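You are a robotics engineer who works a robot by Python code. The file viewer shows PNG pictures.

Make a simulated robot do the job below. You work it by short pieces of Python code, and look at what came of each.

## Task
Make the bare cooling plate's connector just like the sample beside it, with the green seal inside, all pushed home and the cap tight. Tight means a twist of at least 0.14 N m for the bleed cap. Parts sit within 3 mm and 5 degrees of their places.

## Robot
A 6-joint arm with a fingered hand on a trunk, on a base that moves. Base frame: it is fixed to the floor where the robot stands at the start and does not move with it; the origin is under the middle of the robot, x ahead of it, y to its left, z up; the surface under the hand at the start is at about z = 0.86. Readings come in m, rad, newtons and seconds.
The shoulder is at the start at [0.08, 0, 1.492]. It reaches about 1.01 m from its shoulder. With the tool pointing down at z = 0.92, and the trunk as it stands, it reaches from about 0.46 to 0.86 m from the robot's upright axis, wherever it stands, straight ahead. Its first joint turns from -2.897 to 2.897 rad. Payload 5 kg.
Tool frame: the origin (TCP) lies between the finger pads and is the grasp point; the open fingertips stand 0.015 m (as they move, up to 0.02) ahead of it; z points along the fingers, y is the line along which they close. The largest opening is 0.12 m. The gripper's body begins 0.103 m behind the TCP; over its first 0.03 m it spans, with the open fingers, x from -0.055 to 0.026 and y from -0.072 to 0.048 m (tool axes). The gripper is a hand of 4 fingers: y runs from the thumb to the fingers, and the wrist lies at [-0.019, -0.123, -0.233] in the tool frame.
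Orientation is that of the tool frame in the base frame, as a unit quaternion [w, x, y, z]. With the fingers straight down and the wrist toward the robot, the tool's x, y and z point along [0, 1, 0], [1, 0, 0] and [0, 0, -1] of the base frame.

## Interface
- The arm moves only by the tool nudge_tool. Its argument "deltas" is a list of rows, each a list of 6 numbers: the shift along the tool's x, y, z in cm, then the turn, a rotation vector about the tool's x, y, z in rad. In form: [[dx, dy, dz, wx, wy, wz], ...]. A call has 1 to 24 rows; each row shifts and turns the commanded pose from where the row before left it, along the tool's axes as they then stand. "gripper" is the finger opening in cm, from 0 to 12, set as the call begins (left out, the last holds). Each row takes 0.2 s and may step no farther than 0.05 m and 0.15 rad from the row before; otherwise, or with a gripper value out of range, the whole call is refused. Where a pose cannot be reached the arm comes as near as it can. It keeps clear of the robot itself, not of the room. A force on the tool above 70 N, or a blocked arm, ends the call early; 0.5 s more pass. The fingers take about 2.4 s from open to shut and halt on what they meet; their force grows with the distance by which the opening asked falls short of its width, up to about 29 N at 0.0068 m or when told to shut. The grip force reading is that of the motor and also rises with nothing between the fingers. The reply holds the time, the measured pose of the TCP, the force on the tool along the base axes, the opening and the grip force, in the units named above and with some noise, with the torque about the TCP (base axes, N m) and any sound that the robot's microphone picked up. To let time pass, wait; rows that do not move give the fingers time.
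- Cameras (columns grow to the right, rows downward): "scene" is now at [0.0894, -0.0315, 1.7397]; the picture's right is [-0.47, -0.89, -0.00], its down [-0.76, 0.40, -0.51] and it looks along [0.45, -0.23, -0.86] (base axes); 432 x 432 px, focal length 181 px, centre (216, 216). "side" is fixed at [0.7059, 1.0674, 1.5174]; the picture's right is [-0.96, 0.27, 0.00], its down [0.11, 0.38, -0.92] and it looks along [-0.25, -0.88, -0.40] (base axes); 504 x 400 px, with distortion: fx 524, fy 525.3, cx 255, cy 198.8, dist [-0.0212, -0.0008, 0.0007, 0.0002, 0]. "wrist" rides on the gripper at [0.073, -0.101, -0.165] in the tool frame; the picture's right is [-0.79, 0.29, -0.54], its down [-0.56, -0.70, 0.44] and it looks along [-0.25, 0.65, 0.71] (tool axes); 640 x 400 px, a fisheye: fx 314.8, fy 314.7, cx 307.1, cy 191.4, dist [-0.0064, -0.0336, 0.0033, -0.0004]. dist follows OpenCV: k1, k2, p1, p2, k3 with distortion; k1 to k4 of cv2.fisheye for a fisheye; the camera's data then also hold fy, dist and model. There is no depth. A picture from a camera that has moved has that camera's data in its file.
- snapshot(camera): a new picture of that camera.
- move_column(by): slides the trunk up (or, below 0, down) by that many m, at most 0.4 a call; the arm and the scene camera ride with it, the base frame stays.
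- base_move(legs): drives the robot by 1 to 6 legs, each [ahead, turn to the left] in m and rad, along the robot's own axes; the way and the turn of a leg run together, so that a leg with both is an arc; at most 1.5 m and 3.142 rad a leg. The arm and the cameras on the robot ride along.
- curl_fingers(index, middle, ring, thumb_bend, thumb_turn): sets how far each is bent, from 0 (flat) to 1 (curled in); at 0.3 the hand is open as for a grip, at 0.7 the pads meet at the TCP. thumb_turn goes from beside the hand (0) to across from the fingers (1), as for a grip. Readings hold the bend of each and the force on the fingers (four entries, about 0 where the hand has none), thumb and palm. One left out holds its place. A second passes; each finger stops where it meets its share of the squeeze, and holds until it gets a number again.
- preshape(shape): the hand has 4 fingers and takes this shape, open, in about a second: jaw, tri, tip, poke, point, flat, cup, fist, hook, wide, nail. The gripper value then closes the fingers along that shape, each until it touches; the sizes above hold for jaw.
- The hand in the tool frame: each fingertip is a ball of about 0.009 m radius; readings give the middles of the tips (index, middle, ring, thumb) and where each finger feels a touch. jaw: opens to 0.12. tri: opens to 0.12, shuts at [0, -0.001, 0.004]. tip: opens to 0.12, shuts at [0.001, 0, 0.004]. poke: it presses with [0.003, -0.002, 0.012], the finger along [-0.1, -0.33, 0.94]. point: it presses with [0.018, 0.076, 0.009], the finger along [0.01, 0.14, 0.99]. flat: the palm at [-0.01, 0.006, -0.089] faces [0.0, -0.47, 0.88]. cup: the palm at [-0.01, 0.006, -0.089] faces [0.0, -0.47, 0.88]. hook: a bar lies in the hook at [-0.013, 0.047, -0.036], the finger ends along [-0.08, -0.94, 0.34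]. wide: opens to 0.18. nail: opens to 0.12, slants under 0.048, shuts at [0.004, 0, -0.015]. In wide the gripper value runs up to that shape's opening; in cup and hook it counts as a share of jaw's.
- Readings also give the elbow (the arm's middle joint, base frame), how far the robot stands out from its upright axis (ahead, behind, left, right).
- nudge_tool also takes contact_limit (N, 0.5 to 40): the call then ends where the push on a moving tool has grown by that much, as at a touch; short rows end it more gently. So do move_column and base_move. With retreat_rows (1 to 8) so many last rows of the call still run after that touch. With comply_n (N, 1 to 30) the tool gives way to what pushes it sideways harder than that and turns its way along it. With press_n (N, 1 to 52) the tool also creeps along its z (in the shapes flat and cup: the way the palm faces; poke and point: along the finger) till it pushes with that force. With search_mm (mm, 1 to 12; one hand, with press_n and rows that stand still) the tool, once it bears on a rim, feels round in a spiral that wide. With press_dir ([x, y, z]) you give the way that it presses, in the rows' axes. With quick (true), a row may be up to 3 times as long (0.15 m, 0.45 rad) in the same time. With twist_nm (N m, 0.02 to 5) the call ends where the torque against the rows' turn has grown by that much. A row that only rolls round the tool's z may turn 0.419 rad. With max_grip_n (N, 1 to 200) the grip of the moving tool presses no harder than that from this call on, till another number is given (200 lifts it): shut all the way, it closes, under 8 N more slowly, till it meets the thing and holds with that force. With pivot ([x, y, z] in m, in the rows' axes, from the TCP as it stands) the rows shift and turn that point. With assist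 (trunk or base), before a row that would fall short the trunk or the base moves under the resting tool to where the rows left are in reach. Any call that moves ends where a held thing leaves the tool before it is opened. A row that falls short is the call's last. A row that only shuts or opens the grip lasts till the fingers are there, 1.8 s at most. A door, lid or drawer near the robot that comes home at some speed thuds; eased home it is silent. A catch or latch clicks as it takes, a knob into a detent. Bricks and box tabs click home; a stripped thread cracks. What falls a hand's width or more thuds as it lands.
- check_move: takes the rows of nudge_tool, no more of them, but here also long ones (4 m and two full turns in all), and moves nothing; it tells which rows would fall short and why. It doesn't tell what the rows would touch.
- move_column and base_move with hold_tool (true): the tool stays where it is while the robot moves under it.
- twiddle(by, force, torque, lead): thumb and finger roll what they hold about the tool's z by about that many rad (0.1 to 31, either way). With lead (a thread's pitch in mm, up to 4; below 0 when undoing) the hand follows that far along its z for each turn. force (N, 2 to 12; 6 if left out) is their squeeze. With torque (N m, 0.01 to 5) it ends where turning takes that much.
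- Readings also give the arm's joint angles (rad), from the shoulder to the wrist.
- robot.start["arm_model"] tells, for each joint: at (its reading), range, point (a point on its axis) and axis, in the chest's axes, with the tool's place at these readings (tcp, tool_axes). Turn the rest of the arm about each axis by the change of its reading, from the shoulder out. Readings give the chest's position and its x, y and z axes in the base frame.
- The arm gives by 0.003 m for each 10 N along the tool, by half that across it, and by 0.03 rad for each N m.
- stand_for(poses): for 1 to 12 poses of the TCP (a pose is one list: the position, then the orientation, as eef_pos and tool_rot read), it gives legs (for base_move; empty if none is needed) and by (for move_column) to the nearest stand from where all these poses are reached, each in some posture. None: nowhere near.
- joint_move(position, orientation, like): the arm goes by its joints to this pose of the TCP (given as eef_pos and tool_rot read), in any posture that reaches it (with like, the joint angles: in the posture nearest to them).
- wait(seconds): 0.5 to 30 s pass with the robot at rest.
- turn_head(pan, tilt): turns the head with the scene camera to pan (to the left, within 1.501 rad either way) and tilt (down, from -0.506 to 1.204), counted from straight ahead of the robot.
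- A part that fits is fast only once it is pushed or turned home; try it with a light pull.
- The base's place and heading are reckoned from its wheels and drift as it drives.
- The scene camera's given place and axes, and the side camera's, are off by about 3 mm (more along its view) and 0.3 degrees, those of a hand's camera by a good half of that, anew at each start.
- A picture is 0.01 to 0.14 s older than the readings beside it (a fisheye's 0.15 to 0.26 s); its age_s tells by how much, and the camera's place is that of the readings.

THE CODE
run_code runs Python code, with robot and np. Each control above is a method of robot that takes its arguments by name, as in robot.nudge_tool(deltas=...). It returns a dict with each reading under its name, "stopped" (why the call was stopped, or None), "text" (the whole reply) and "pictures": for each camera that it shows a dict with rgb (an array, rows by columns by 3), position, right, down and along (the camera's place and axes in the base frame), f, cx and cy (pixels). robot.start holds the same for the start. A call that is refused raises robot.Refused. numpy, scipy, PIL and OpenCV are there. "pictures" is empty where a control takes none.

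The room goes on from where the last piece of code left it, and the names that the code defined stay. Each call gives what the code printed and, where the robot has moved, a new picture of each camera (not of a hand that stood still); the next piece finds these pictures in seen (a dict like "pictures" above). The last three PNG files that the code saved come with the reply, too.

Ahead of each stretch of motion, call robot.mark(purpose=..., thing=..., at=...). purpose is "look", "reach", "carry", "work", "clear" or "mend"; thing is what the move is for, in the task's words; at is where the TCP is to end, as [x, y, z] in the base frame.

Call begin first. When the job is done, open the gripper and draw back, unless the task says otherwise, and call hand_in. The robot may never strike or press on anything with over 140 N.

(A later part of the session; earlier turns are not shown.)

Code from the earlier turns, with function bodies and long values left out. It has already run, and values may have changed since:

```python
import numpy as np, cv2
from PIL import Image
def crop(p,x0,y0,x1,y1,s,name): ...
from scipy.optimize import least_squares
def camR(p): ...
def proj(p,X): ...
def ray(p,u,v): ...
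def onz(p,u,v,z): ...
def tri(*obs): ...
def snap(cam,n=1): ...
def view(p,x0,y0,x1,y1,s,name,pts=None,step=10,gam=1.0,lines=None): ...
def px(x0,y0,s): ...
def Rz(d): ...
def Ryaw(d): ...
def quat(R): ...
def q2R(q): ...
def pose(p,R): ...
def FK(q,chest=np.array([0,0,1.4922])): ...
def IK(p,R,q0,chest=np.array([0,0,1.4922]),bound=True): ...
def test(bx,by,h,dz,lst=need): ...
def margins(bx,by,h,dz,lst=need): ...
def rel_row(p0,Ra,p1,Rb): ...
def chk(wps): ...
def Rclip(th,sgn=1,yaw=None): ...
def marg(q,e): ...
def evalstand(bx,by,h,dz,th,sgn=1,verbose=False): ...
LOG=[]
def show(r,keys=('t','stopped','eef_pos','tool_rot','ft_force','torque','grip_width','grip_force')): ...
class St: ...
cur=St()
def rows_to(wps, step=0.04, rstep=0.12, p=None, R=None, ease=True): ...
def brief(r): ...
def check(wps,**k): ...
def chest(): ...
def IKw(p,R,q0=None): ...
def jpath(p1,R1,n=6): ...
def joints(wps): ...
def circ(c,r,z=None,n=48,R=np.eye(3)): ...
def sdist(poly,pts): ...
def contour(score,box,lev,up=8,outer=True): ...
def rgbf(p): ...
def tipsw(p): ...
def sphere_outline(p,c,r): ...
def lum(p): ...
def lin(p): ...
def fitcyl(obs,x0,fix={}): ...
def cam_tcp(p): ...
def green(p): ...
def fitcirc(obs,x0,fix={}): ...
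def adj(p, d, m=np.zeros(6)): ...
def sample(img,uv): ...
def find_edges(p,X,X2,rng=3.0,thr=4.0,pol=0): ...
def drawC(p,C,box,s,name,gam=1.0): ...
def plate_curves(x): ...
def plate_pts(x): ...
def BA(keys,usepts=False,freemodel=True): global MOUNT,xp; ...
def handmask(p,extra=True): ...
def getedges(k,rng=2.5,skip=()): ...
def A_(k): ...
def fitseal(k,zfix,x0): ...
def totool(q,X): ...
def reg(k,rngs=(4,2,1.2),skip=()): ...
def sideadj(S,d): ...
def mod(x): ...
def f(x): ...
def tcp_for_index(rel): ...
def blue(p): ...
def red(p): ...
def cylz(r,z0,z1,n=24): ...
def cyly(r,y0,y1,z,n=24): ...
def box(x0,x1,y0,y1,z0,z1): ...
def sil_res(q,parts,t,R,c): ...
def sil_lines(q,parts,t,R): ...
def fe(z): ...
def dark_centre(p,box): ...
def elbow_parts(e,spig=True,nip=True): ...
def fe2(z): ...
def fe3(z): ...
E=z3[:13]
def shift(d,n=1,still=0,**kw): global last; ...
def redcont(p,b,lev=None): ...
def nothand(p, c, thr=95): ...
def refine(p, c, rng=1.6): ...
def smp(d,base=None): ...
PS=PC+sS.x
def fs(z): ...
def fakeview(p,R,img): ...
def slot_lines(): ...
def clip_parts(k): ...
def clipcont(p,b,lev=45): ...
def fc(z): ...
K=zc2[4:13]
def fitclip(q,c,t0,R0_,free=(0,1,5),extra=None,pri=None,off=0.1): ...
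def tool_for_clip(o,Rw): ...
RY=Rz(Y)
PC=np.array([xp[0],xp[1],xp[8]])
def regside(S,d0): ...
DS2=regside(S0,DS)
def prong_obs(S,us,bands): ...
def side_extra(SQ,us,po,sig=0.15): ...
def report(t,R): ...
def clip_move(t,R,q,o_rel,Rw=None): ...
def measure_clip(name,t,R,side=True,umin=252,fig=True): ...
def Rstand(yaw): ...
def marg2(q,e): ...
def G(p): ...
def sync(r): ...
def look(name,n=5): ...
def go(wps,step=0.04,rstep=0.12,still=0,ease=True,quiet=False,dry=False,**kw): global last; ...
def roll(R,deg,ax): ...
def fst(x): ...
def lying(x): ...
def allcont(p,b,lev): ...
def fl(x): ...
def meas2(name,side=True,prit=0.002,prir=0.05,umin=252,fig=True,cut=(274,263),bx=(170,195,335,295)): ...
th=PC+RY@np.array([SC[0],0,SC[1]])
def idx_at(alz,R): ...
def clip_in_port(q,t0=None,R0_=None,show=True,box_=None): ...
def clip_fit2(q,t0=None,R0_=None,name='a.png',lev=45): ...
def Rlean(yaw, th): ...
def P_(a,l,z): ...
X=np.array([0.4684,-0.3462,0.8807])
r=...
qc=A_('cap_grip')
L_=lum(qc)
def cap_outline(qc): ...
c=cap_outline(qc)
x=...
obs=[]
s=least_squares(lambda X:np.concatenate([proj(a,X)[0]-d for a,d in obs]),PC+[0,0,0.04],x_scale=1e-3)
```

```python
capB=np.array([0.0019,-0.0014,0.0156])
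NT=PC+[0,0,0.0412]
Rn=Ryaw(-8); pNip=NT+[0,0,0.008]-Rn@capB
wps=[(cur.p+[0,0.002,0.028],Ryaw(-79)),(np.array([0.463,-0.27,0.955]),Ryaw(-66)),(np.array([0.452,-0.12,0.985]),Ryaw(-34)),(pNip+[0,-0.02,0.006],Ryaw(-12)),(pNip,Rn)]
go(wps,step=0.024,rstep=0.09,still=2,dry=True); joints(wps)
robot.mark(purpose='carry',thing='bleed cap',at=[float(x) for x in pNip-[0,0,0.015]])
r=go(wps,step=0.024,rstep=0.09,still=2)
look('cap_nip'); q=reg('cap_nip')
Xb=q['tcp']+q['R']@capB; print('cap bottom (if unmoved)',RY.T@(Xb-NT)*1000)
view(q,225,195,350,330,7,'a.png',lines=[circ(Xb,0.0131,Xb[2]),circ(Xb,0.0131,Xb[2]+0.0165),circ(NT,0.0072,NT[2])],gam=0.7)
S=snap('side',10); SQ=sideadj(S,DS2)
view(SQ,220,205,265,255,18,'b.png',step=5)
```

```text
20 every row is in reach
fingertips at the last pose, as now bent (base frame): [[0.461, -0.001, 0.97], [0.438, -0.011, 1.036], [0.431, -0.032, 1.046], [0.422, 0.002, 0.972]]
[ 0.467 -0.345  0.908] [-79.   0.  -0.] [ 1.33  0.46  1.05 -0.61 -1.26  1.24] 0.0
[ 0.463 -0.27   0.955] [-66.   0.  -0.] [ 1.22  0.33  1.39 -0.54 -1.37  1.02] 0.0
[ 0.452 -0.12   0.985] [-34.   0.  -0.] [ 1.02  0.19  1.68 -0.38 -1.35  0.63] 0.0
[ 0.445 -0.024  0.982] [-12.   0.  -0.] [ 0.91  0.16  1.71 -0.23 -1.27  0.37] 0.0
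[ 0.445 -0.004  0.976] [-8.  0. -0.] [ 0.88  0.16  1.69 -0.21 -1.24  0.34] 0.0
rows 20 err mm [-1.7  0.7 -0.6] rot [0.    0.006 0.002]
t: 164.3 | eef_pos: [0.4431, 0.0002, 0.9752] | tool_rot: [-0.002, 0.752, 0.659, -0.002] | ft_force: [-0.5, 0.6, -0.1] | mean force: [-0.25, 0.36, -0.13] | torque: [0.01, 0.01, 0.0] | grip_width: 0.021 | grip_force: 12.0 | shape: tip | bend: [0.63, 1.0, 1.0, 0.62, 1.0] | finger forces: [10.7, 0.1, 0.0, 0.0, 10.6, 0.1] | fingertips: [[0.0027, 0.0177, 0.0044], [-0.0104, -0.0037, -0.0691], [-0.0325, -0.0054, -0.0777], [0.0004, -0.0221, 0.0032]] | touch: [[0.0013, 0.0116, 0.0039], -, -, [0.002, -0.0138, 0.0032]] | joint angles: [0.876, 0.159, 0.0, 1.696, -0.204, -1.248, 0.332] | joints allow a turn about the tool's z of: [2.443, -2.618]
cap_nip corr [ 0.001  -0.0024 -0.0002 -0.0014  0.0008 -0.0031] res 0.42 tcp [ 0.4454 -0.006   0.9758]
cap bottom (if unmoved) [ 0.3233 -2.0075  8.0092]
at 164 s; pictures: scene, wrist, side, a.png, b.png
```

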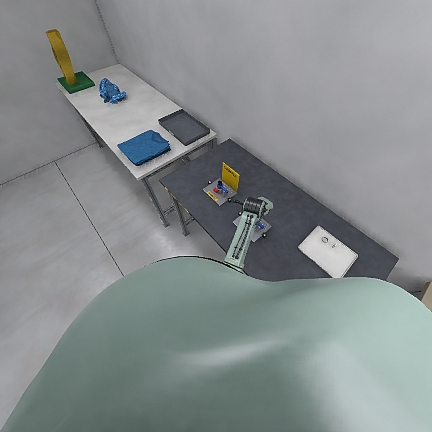

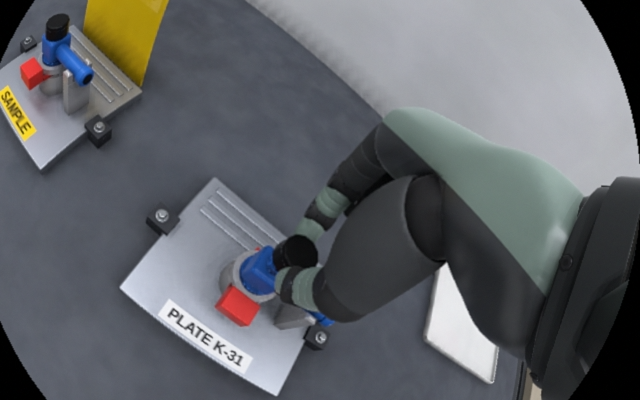

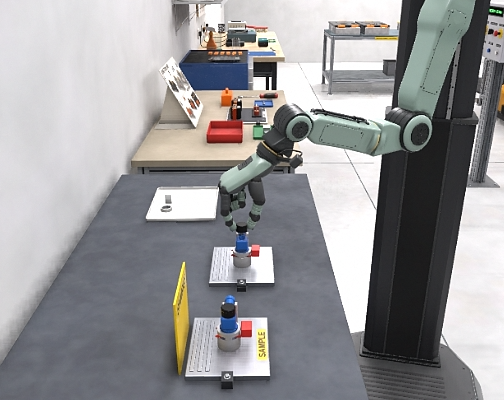

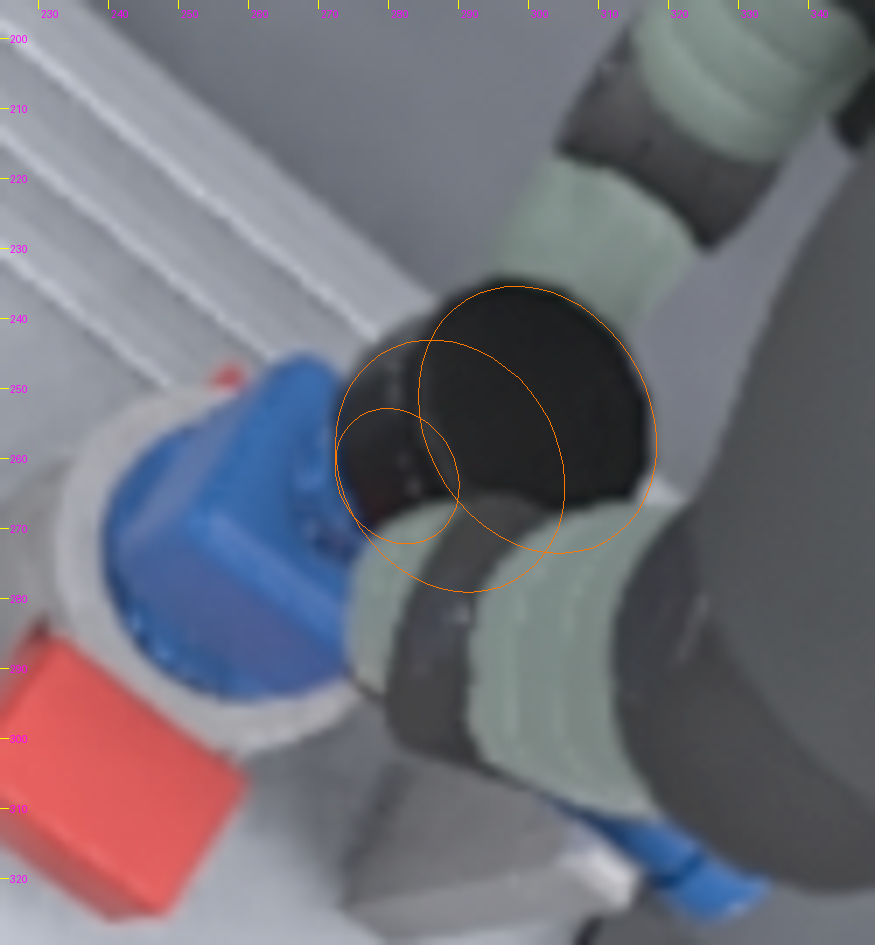

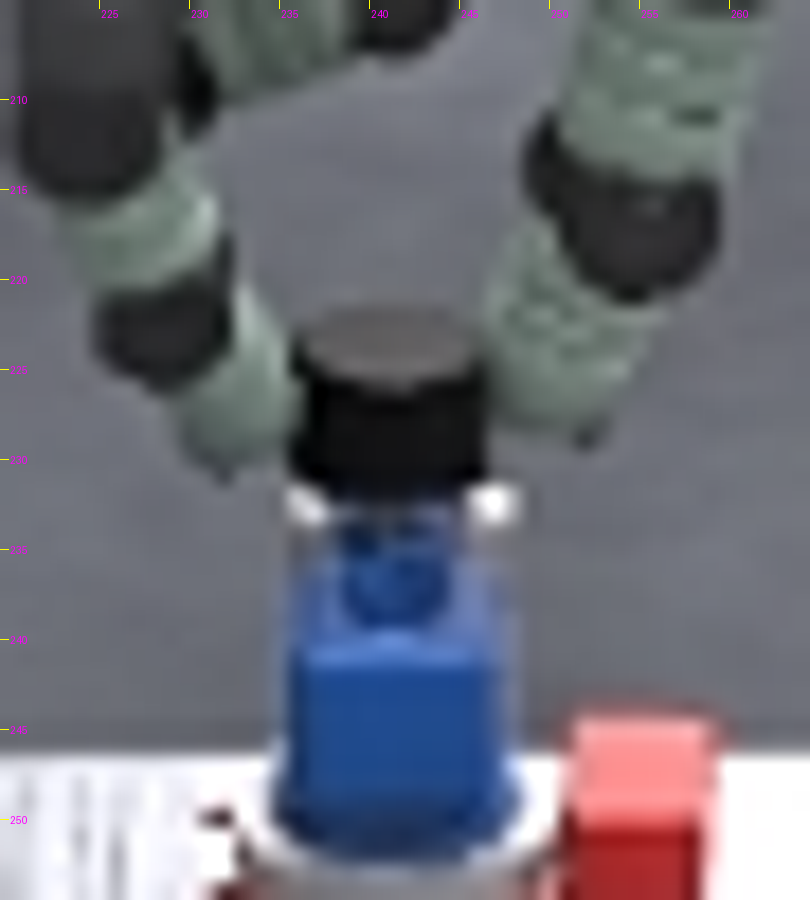

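```python
def cylpts(b,n,r,h):
    n=n/np.linalg.norm(n); e1=np.cross(n,[0,1,0.]); e1/=np.linalg.norm(e1); e2=np.cross(n,e1); a=np.linspace(0,2*np.pi,73)
    ring=r*(np.cos(a)[:,None]*e1+np.sin(a)[:,None]*e2); return b+ring,b+h*n+ring
def edge_pts(p,P,keep,rng=2.5,minj=10):
    U=proj(p,P).astype(np.float32); H=cv2.convexHull(U)[:,0,:].astype(float)
    H=np.r_[H,H[:1]]; s=np.r_[0,np.cumsum(np.linalg.norm(np.diff(H,axis=0),axis=1))]; si=np.arange(0,s[-1],0.6)
    c=np.c_[np.interp(si,s,H[:,0]),np.interp(si,s,H[:,1])]
    c=refine(p,c,rng); return c[keep(c)]
B0,T0=cylpts(Xb,np.array([0,0,1.]),0.0131,0.016)
cw=edge_pts(q,np.r_[B0,T0],lambda c:(c[:,1]<264.5),3.0)
cs_=edge_pts(SQ,np.r_[B0,T0],lambda c:(c[:,1]<231.2)|((c[:,0]<238.3)|(c[:,0]>244.5)),1.5)
def fcap(x,obs,h=0.016,r=0.0131):
    B,T=cylpts(NT+RY@x[:3],RY@np.array([x[3],x[4],1.]),r,h)
    return np.concatenate([sdist(proj(p,np.r_[B,T]),c)*w for p,c,w in obs])
x0=np.r_[RY.T@(Xb-NT),0,0]
for obs in ([(q,cw,1)],[(q,cw,1),(SQ,cs_,1)]):
    s=least_squares(lambda x:np.r_[fcap(x,obs),x[3:]/0.1*0.3,(x[2]-x0[2])/0.001*0.3],x0,loss='soft_l1',f_scale=0.3,x_scale=[1e-3]*3+[.05]*2)
    print('bottom',np.round(s.x[:3]*1000,1),'tilt deg',np.round(np.degrees(s.x[3:]),1),np.median(abs(s.fun)))
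B,T=cylpts(NT+RY@s.x[:3],RY@np.array([s.x[3],s.x[4],1.]),0.0131,0.016)
view(q,225,215,335,310,9,'a.png',lines=[B,T]+sil_lines(q,elbow_parts(E,False)[:2],PC,RY),gam=0.6)
view(SQ,225,215,258,250,25,'b.png',step=5,lines=[B,T,circ(NT,0.0072,NT[2])],gam=0.7)
```

```text
bottom [ 0.4 -0.6  9.4] tilt deg [-1.7 -1.3] 0.14831190656593662
bottom [ 0.4 -0.6  9.6] tilt deg [-2.5 -0.7] 0.20931957478710927
at 164 s; pictures: a.png, b.png
```

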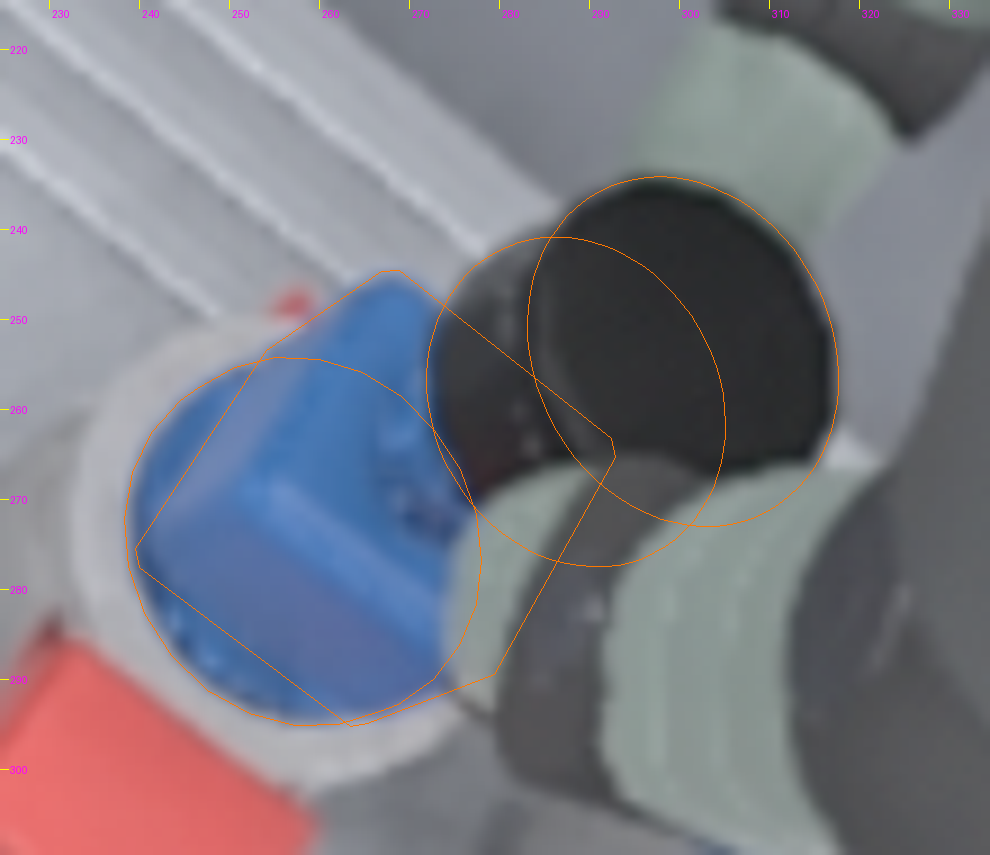

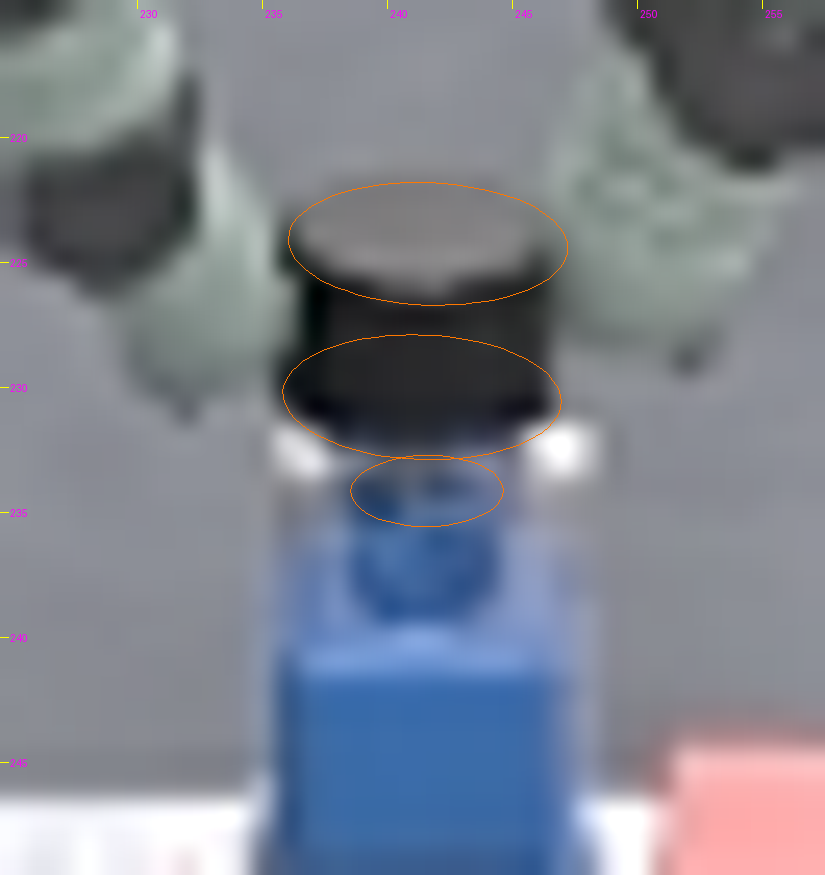

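```python
d=RY@np.array([-0.0003,0.0009,0])
p_above=cur.p+d
r=go([(p_above+[0,0,-0.004],cur.R),(p_above+[0,0,-0.022],cur.R)],step=0.0016,still=2,contact_limit=3)
look('cap_on'); q=reg('cap_on'); S=snap('side',10); SQ=sideadj(S,DS2)
capB2=totool(A_('cap_nip'),NT+RY@s.x[:3])
def meas_cap(q,SQ,Xb,show=True):
    B0,T0=cylpts(Xb,np.array([0,0,1.]),0.0131,0.016)
    cw=edge_pts(q,np.r_[B0,T0],lambda c:(c[:,1]<263.5),3.0)
    x0=np.r_[RY.T@(Xb-NT),0,0]
    s=least_squares(lambda x:np.r_[fcap(x,[(q,cw,1)]),x[3:]/0.1*0.3,(x[2]-x0[2])/0.001*0.3],x0,loss='soft_l1',f_scale=0.3,x_scale=[1e-3]*3+[.05]*2)
    print('prior',np.round(x0[:3]*1000,1),'bottom rel nipple top',np.round(s.x[:3]*1000,1),'tilt deg',np.round(np.degrees(s.x[3:]),1),np.median(abs(s.fun)))
    B,T=cylpts(NT+RY@s.x[:3],RY@np.array([s.x[3],s.x[4],1.]),0.0131,0.016)
    view(q,235,215,335,315,9,'a.png',lines=[B,T],gam=0.6)
    view(SQ,225,218,262,260,22,'b.png',step=5,gam=0.7)
    return s.x
xcap=meas_cap(q,SQ,q['tcp']+q['R']@capB2)
```

```text
rows 17 err mm [-0.6  0.1  6.8] rot [ 0.003  0.005 -0.001]
t: 167.2 | eef_pos: [0.4442, 0.0006, 0.9606] | tool_rot: [-0.003, 0.753, 0.658, -0.001] | ft_force: [0.7, 1.1, 0.5] | torque: [0.02, 0.02, -0.03] | grip_width: 0.0199 | grip_force: 11.9 | shape: tip | bend: [0.62, 1.0, 1.0, 0.63, 1.0] | finger forces: [11.3, 0.0, 0.0, 0.1, 10.7, 0.0] | fingertips: [[0.0013, 0.0188, 0.005], [-0.0104, -0.0037, -0.0691], [-0.0325, -0.0054, -0.0777], [0.003, -0.0213, 0.0027]] | touch: [[0.0022, 0.0132, 0.0042], -, -, [0.0021, -0.0141, 0.0032]] | joint angles: [0.874, 0.152, 0.0, 1.663, -0.208, -1.21, 0.344] | joints allow a turn about the tool's z of: [2.269, -2.443] | stopped in row 12: the force on the tool changed by as much as was asked; the commanded pose now lies on the row's line, as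 far along as the tool got
cap_on corr [ 0.0015 -0.0019  0.0009 -0.0006  0.0009 -0.0033] res 0.33 tcp [ 0.4446 -0.0053  0.9614]
prior [-0.5 -0.2 -4.8] bottom rel nipple top [-0.6 -0.  -4.1] tilt deg [-0.7  3.8] 0.17060589719019248
at 167 s; pictures: scene, wrist, side, a.png, b.png
```

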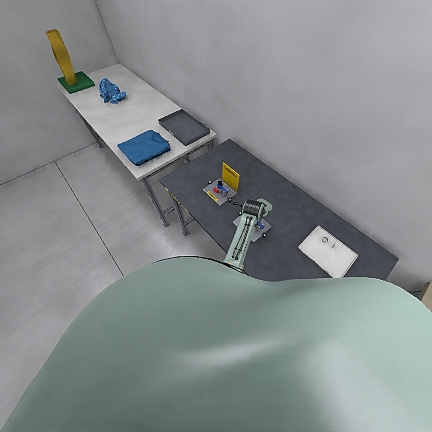

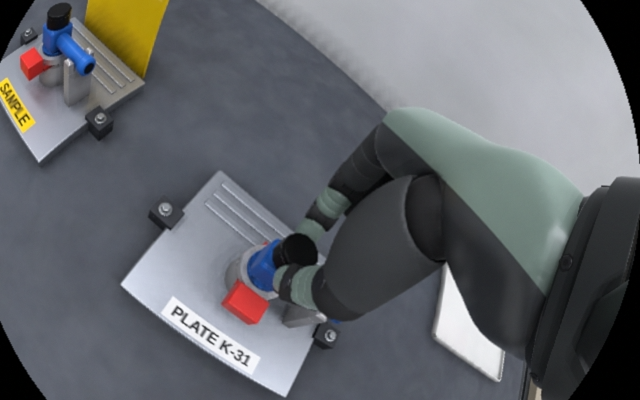

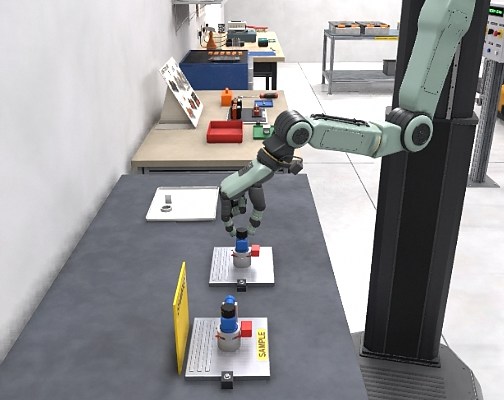

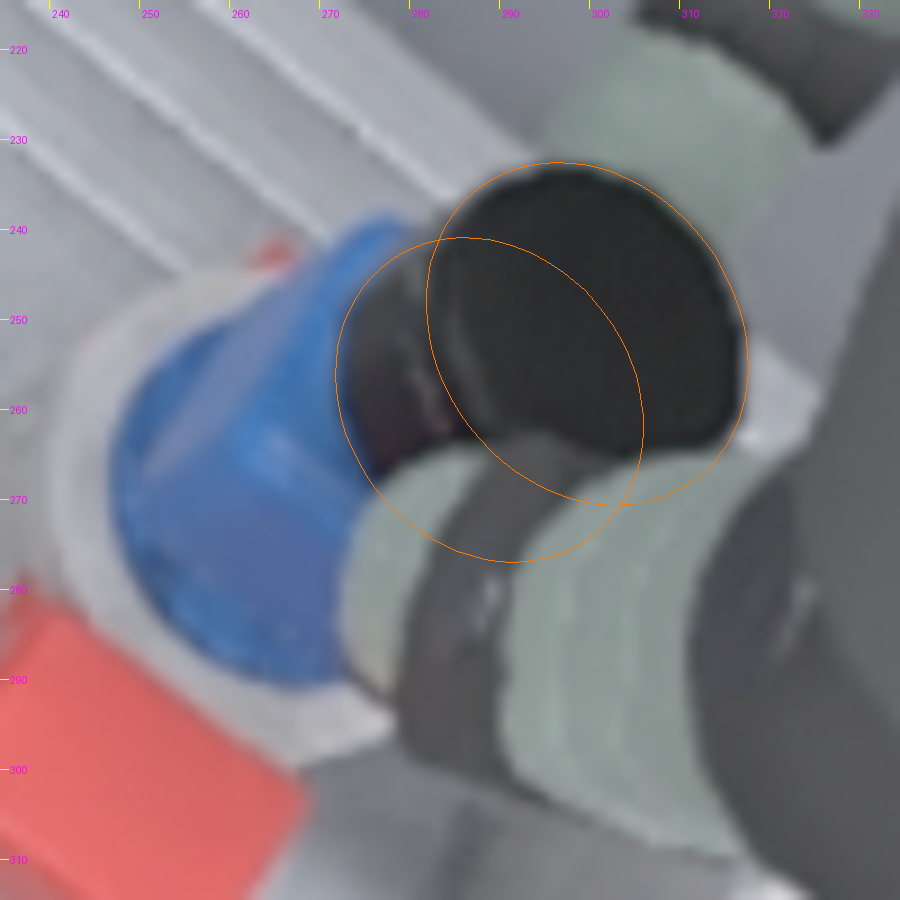

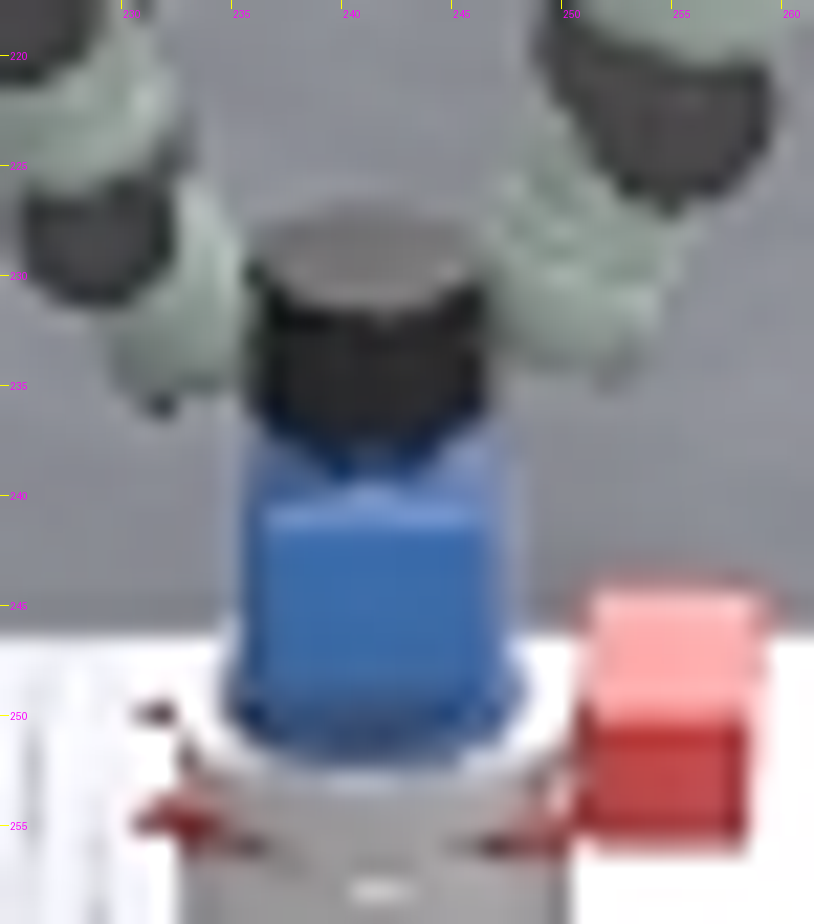

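```python
robot.mark(purpose='work',thing='bleed cap',at=[float(x) for x in cur.p-[0,0,0.005]])
r=shift(RY@np.array([0.0004,-0.0012,0]),n=2,still=2,press_n=2.5)
look('cap_on2'); q=reg('cap_on2'); S=snap('side',10); SQ=sideadj(S,DS2)
xcap=meas_cap(q,SQ,q['tcp']+q['R']@capB2)
```

```text
t: 168.1 | eef_pos: [0.4444, 0.0002, 0.9604] | tool_rot: [-0.003, 0.753, 0.658, -0.001] | ft_force: [-1.0, 2.8, 2.6] | mean force: [-0.44, 3.1, 2.38] | torque: [0.0, 0.02, -0.01] | grip_width: 0.0199 | grip_force: 11.7 | shape: tip | bend: [0.63, 1.0, 1.0, 0.63, 1.0] | finger forces: [10.9, 0.0, 0.0, 0.1, 11.1, 0.0] | fingertips: [[0.0006, 0.0174, 0.0052], [-0.0104, -0.0037, -0.0691], [-0.0325, -0.0054, -0.0777], [0.003, -0.0213, 0.0027]] | touch: [[0.0015, 0.0129, 0.0038], -, -, [0.0013, -0.014, 0.0033]] | joint angles: [0.876, 0.152, 0.0, 1.663, -0.206, -1.208, 0.342] | joints allow a turn about the tool's z of: [2.269, -2.443]
cap_on2 corr [ 0.0014 -0.002   0.0009 -0.0009  0.0006 -0.0039] res 0.45 tcp [ 0.4446 -0.0058  0.9611]
prior [-0.4 -0.6 -5.1] bottom rel nipple top [-0.8 -0.2 -4.4] tilt deg [2.3 2.6] 0.1666658806619239
at 168 s; pictures: scene, wrist, side, a.png, b.png
```

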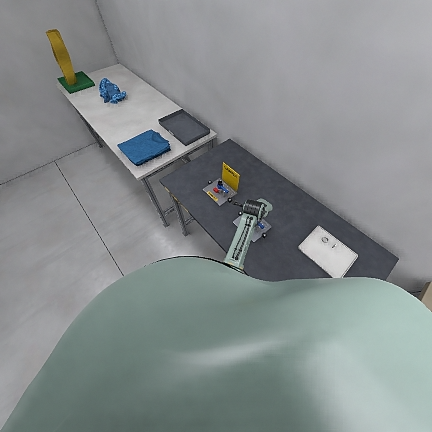

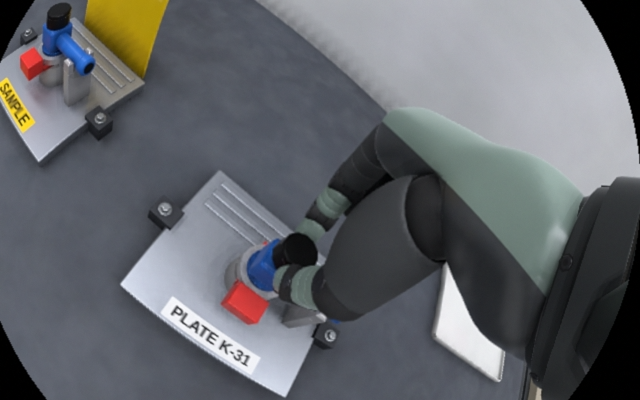

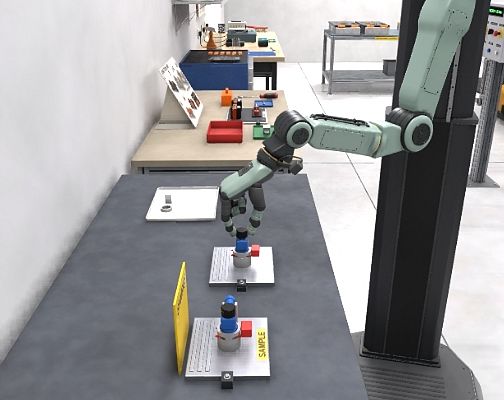

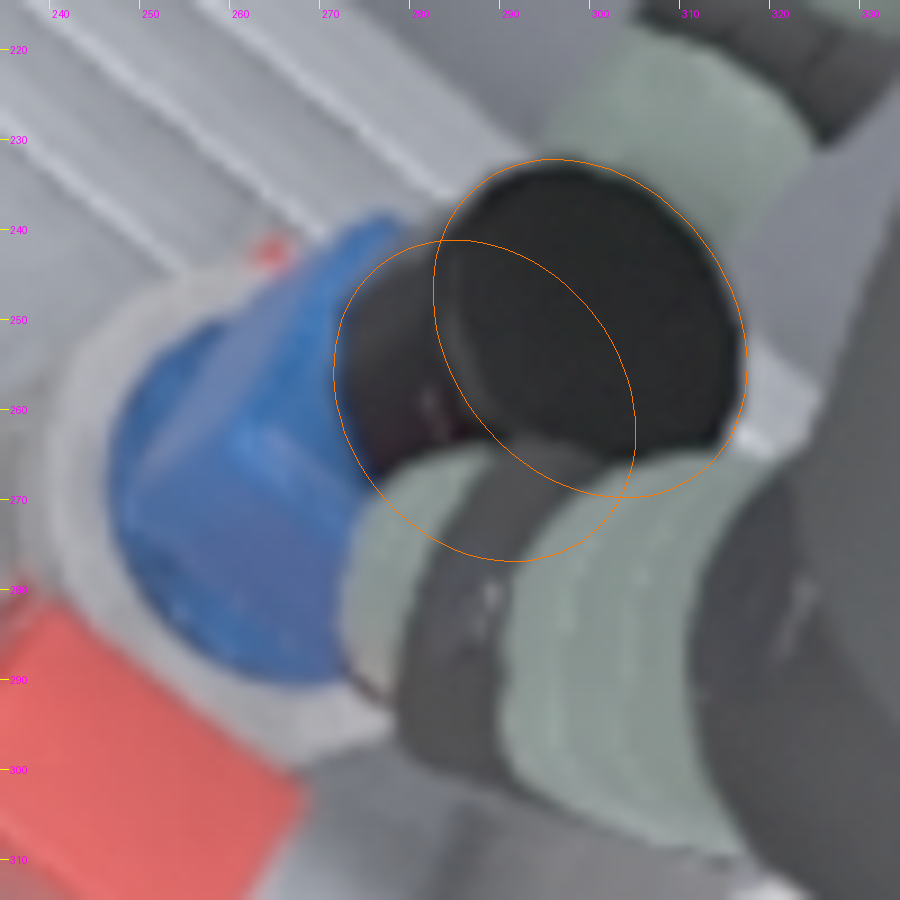

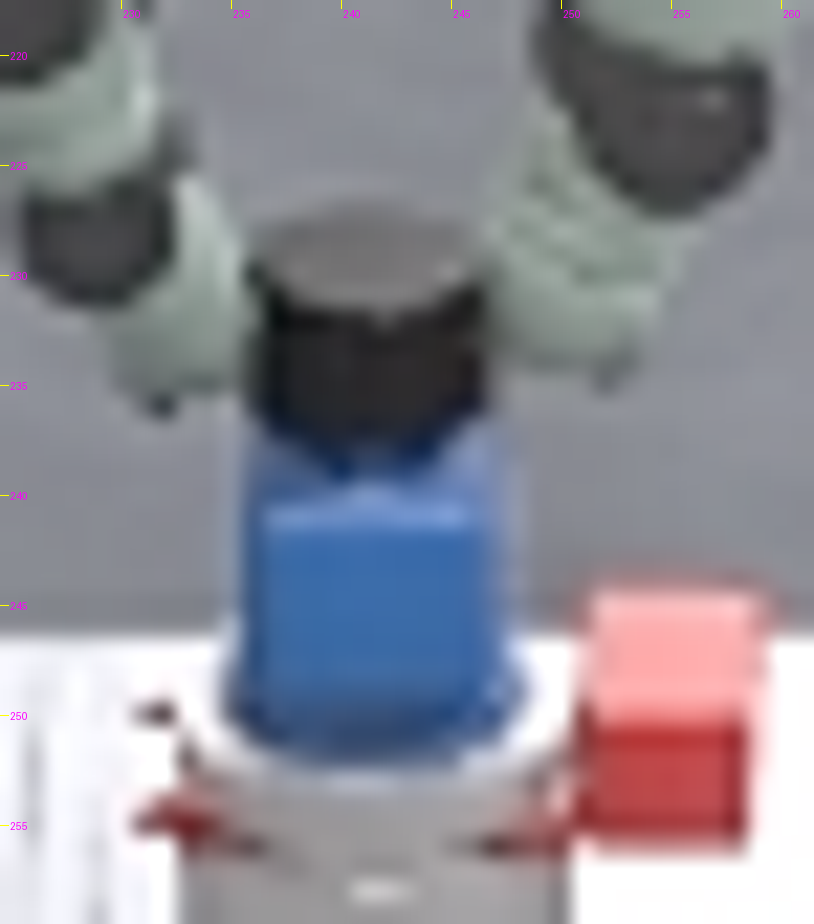

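```python
r=shift(RY@np.array([-0.0002,0.0016,0]),n=1,still=0)
r=robot.twiddle(by=6.3,force=9,torque=0.2,lead=3.0); last=r; LOG.append(r); brief(r); sync(r)
look('cap_t1'); q=reg('cap_t1'); S=snap('side',10); SQ=sideadj(S,DS2)
xcap=meas_cap(q,SQ,NT+[0,0,-0.007])
```

```text
t: 168.8 | eef_pos: [0.4431, 0.0013, 0.9608] | tool_rot: [-0.003, 0.753, 0.658, -0.001] | ft_force: [0.0, 1.9, 1.5] | torque: [-0.02, -0.09, -0.02] | grip_width: 0.0212 | grip_force: 11.6 | shape: tip | bend: [0.63, 1.0, 1.0, 0.61, 1.0] | finger forces: [10.0, 0.0, 0.1, 0.0, 11.4, 0.0] | fingertips: [[0.0006, 0.0174, 0.0052], [-0.0104, -0.0037, -0.0691], [-0.0325, -0.0054, -0.0777], [0.0016, -0.021, 0.0027]] | touch: [[0.0023, 0.012, 0.0041], -, -, [0.0008, -0.0138, 0.0023]] | joint angles: [0.874, 0.154, 0.0, 1.66, -0.209, -1.206, 0.346] | joints allow a turn about the tool's z of: [2.269, -2.443]
t: 187.3 | eef_pos: [0.4436, 0.0006, 0.9572] | tool_rot: [-0.002, 0.753, 0.658, -0.002] | ft_force: [0.1, 0.1, -0.7] | torque: [0.0, 0.01, 0.03] | grip_width: 0.0275 | grip_force: 0.1 | shape: tip | bend: [0.61, 0.95, 0.98, 0.61, 1.0] | finger forces: [0.0, 0.1, 0.1, 0.2, 0.1, 0.1] | fingertips: [[0.0073, 0.0218, 0.0047], [-0.0117, -0.0033, -0.0601], [-0.0333, -0.0071, -0.0703], [-0.0047, -0.0247, 0.0028]] | joint angles: [0.874, 0.154, 0.0, 1.653, -0.209, -1.199, 0.346] | fingers rolled: 6.266 | strokes: 9
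cap_t1 corr [ 0.0001 -0.0013 -0.     -0.0004  0.0018 -0.0024] res 0.45 tcp [ 0.445  -0.0054  0.958 ]
prior [ 0.  0. -7.] bottom rel nipple top [-0.8 -0.1 -6.9] tilt deg [0.5 3.3] 0.21228239849602915
at 187 s; pictures: scene, wrist, side, a.png, b.png
```

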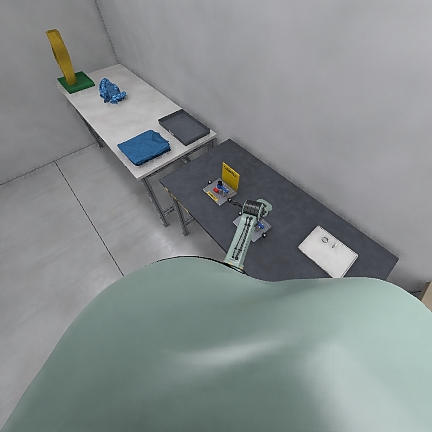

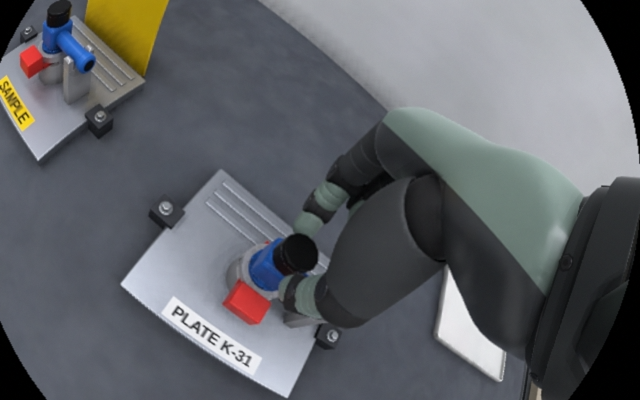

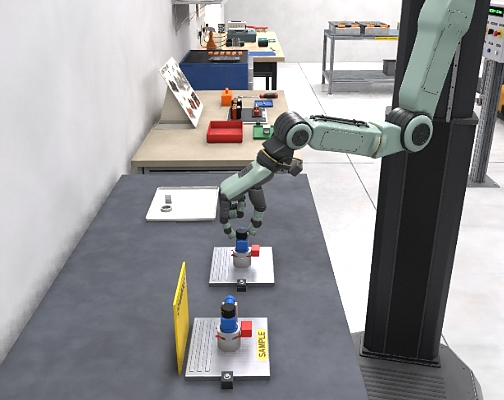

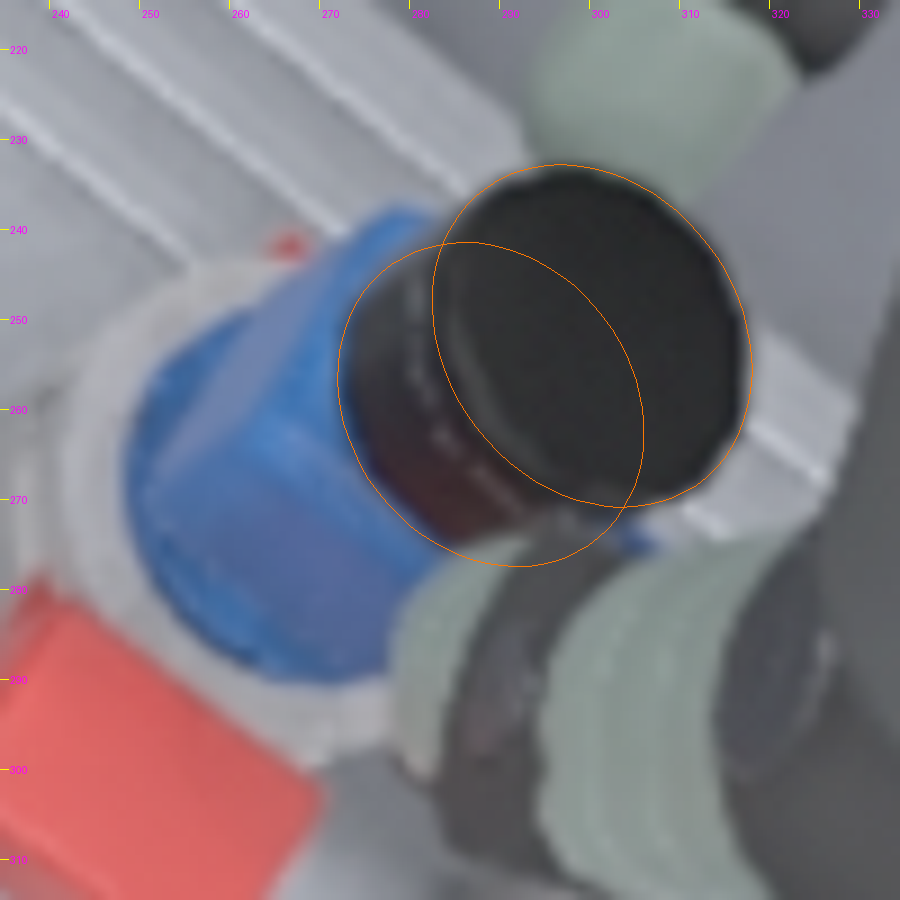

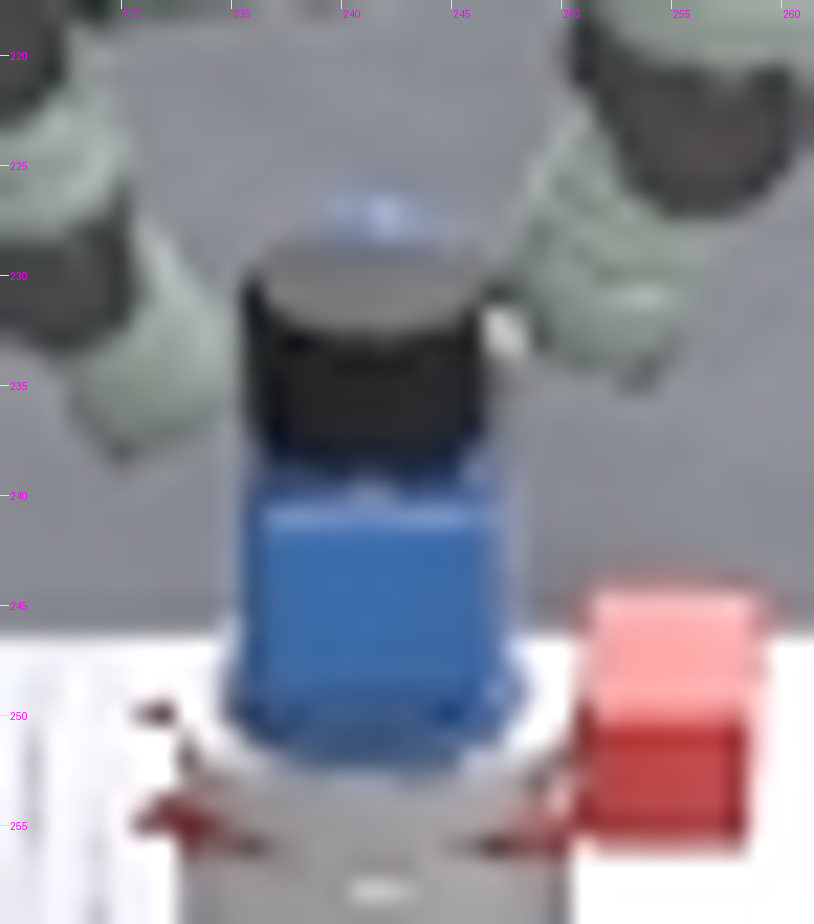

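```python
r=robot.twiddle(by=9.4,force=10,torque=0.2,lead=3.0); last=r; LOG.append(r); brief(r); sync(r)
look('cap_t2'); q=reg('cap_t2'); S=snap('side',10); SQ=sideadj(S,DS2)
xcap=meas_cap(q,SQ,NT+[0,0,-0.010])
```

```text
t: 224.1 | eef_pos: [0.4318, -0.0048, 0.9539] | tool_rot: [0.0, 1.0, 0.004, -0.002] | ft_force: [-0.8, 1.3, -0.3] | mean force: [-2.41, 1.26, -0.57] | torque: [0.01, 0.01, 0.04] | grip_width: 0.0308 | grip_force: 0.1 | shape: tip | bend: [0.6, 0.93, 0.95, 0.6, 1.0] | finger forces: [0.0, 0.1, 0.0, 0.0, 1.4, 0.0] | fingertips: [[0.0011, 0.0241, 0.0045], [-0.0109, -0.0035, -0.0562], [-0.0327, -0.0084, -0.0651], [-0.0007, -0.0259, 0.0041]] | touch: [-, -, -, [0.0057, -0.0203, 0.0033]] | joint angles: [0.695, 0.475, 0.0, 1.166, -0.623, -1.852, 1.827] | fingers rolled: 9.407 | strokes: 13
cap_t2 corr [ 0.0008 -0.0007  0.0012  0.0002 -0.0004 -0.0024] res 0.42 tcp [ 0.4332 -0.0072  0.9554]
prior [  0.   0. -10.] bottom rel nipple top [ -0.9   2.  -12.1] tilt deg [2.7 0.2] 0.3255493386997159
at 224 s; pictures: scene, wrist, side, a.png, b.png
```

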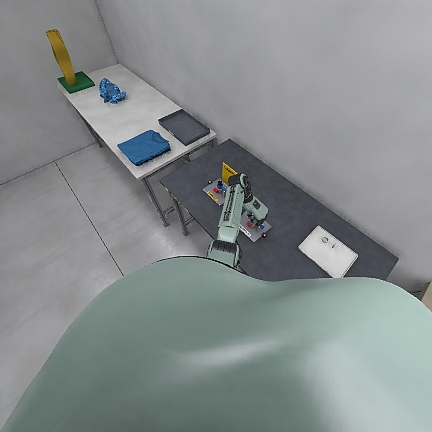

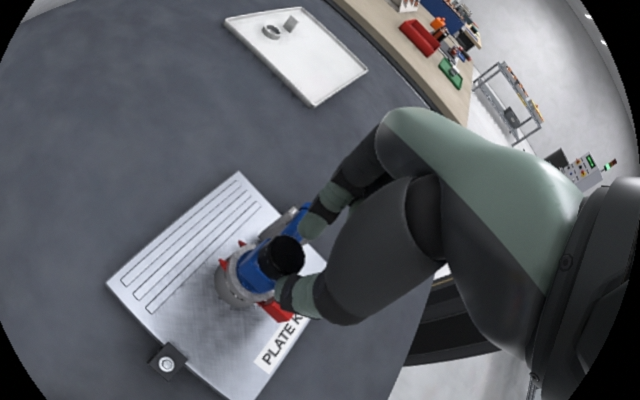

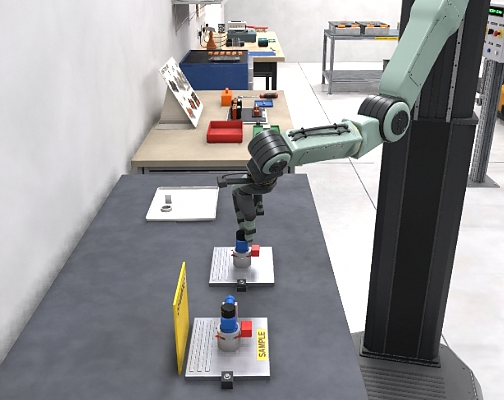

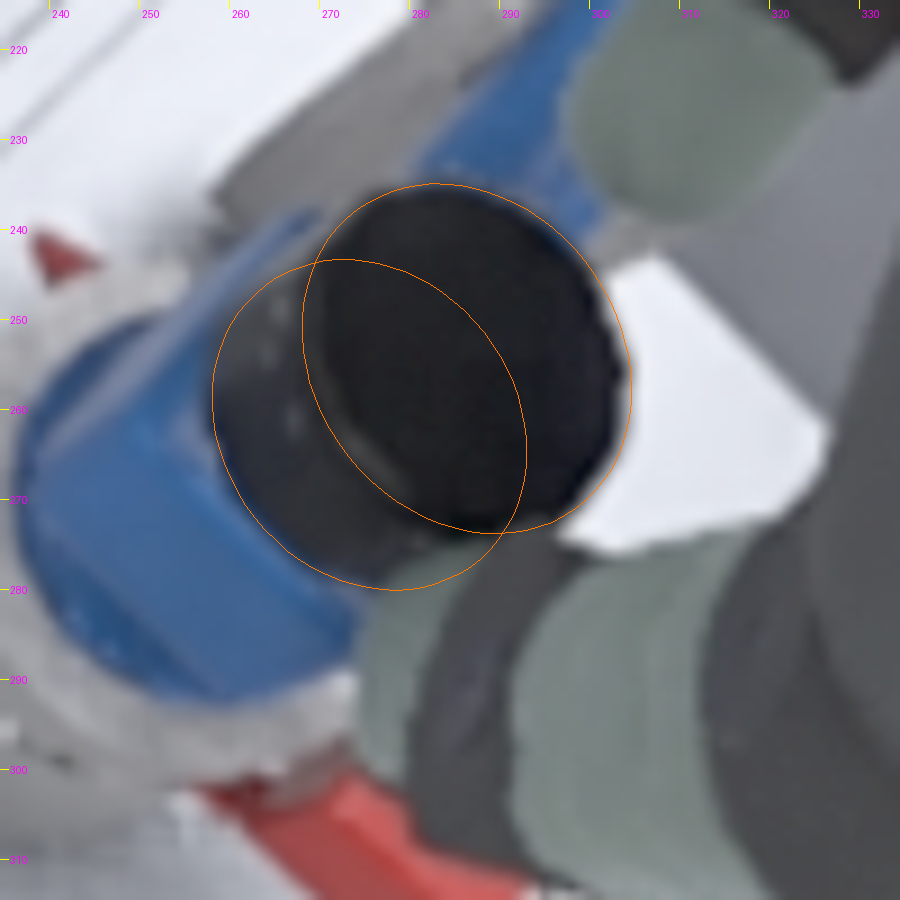

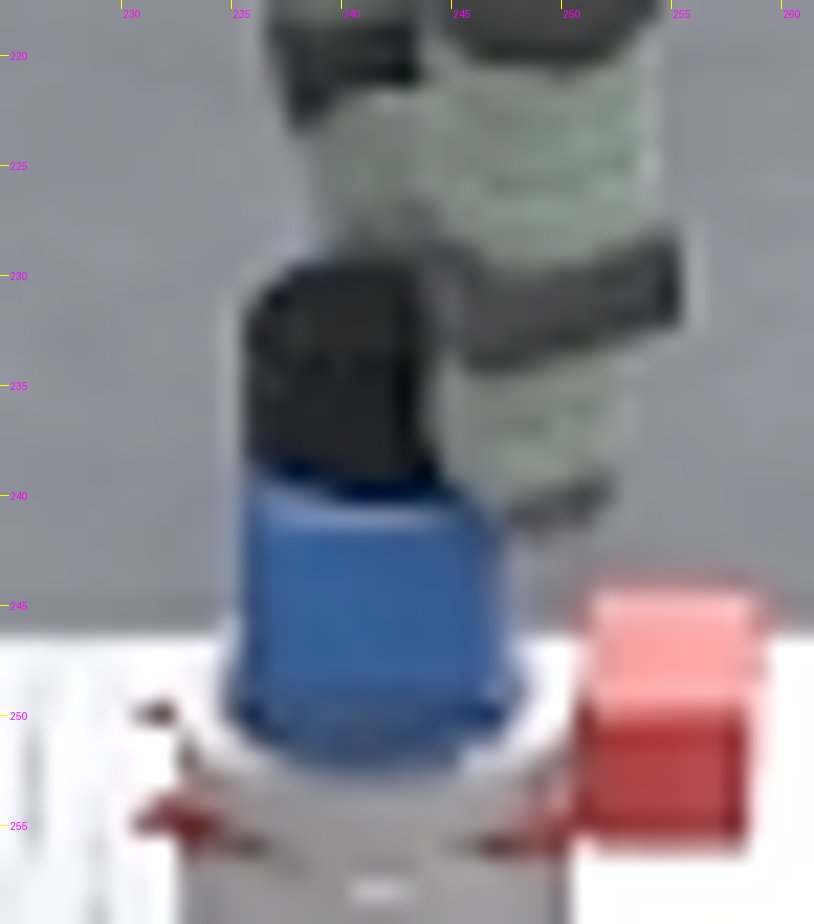

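```python
print(last['text']); print({k:v for k,v in last.items() if k not in ('text','pictures')}.keys())
print('tcp rel axis',RY.T@(q['tcp']-PC)*1000,'axis in tool',totool(q,PC+[0,0,0.04])*1000)
Image.fromarray(q['rgb']).resize((1280,800),Image.BICUBIC).save('c.png')
t,R=clip_fit2(q,name='a.png') if False else (None,None)
view(q,205,205,345,335,7,'a.png',lines=sil_lines(q,elbow_parts(E,False)[:4],PC,RY)+sil_lines(q,clip_parts(K),th,RY),gam=0.7)
print('sample',PS)
```

```text
t: 224.1
eef_pos: [0.4318, -0.0048, 0.9539]
tool_rot: [0.0, 1.0, 0.004, -0.002]
ft_force: [-0.8, 1.3, -0.3]
mean force: [-2.41, 1.26, -0.57]
torque: [0.01, 0.01, 0.04]
grip_width: 0.0308
grip_force: 0.1
shape: tip
bend: [0.6, 0.93, 0.95, 0.6, 1.0]
finger forces: [0.0, 0.1, 0.0, 0.0, 1.4, 0.0]
fingertips: [[0.0011, 0.0241, 0.0045], [-0.0109, -0.0035, -0.0562], [-0.0327, -0.0084, -0.0651], [-0.0007, -0.0259, 0.0041]]
touch: [-, -, -, [0.0057, -0.0203, 0.0033]]
joint angles: [0.695, 0.475, 0.0, 1.166, -0.623, -1.852, 1.827]
elbow: [0.0966, -0.0091, 1.2041]
trunk travel left (down, up): [-0.826, 0.014]
robot x, y, heading: [-0.1513, -0.1583, 1.077]
stands out: [0.58, 0.296, 0.338, 0.483]
chest position: [-0.1491, -0.1596, 1.5466]
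chest axes: [[0.4778, 0.8784, -0.0001], [-0.8784, 0.4778, 0.0], [0.0001, 0.0001, 1.0]]
head pan, tilt: [-0.483, 1.04]
fingers rolled: 9.407
strokes: 13
dict_keys(['stopped', 't', 'eef_pos', 'tool_rot', 'ft_force', 'mean force', 'torque', 'grip_width', 'grip_force', 'shape', 'bend', 'finger forces', 'fingertips', 'touch', 'joint angles', 'elbow', 'trunk travel left (down, up)', 'robot x, y, heading', 'stands out', 'chest position', 'chest axes', 'head pan, tilt', 'fingers rolled', 'strokes'])
tcp rel axis [-9.3371 -8.0267 44.3984] axis in tool [11.1396 -5.2799  4.3575]
sample [0.5419 0.2815 0.9103]
at 224 s; pictures: c.png, a.png
```

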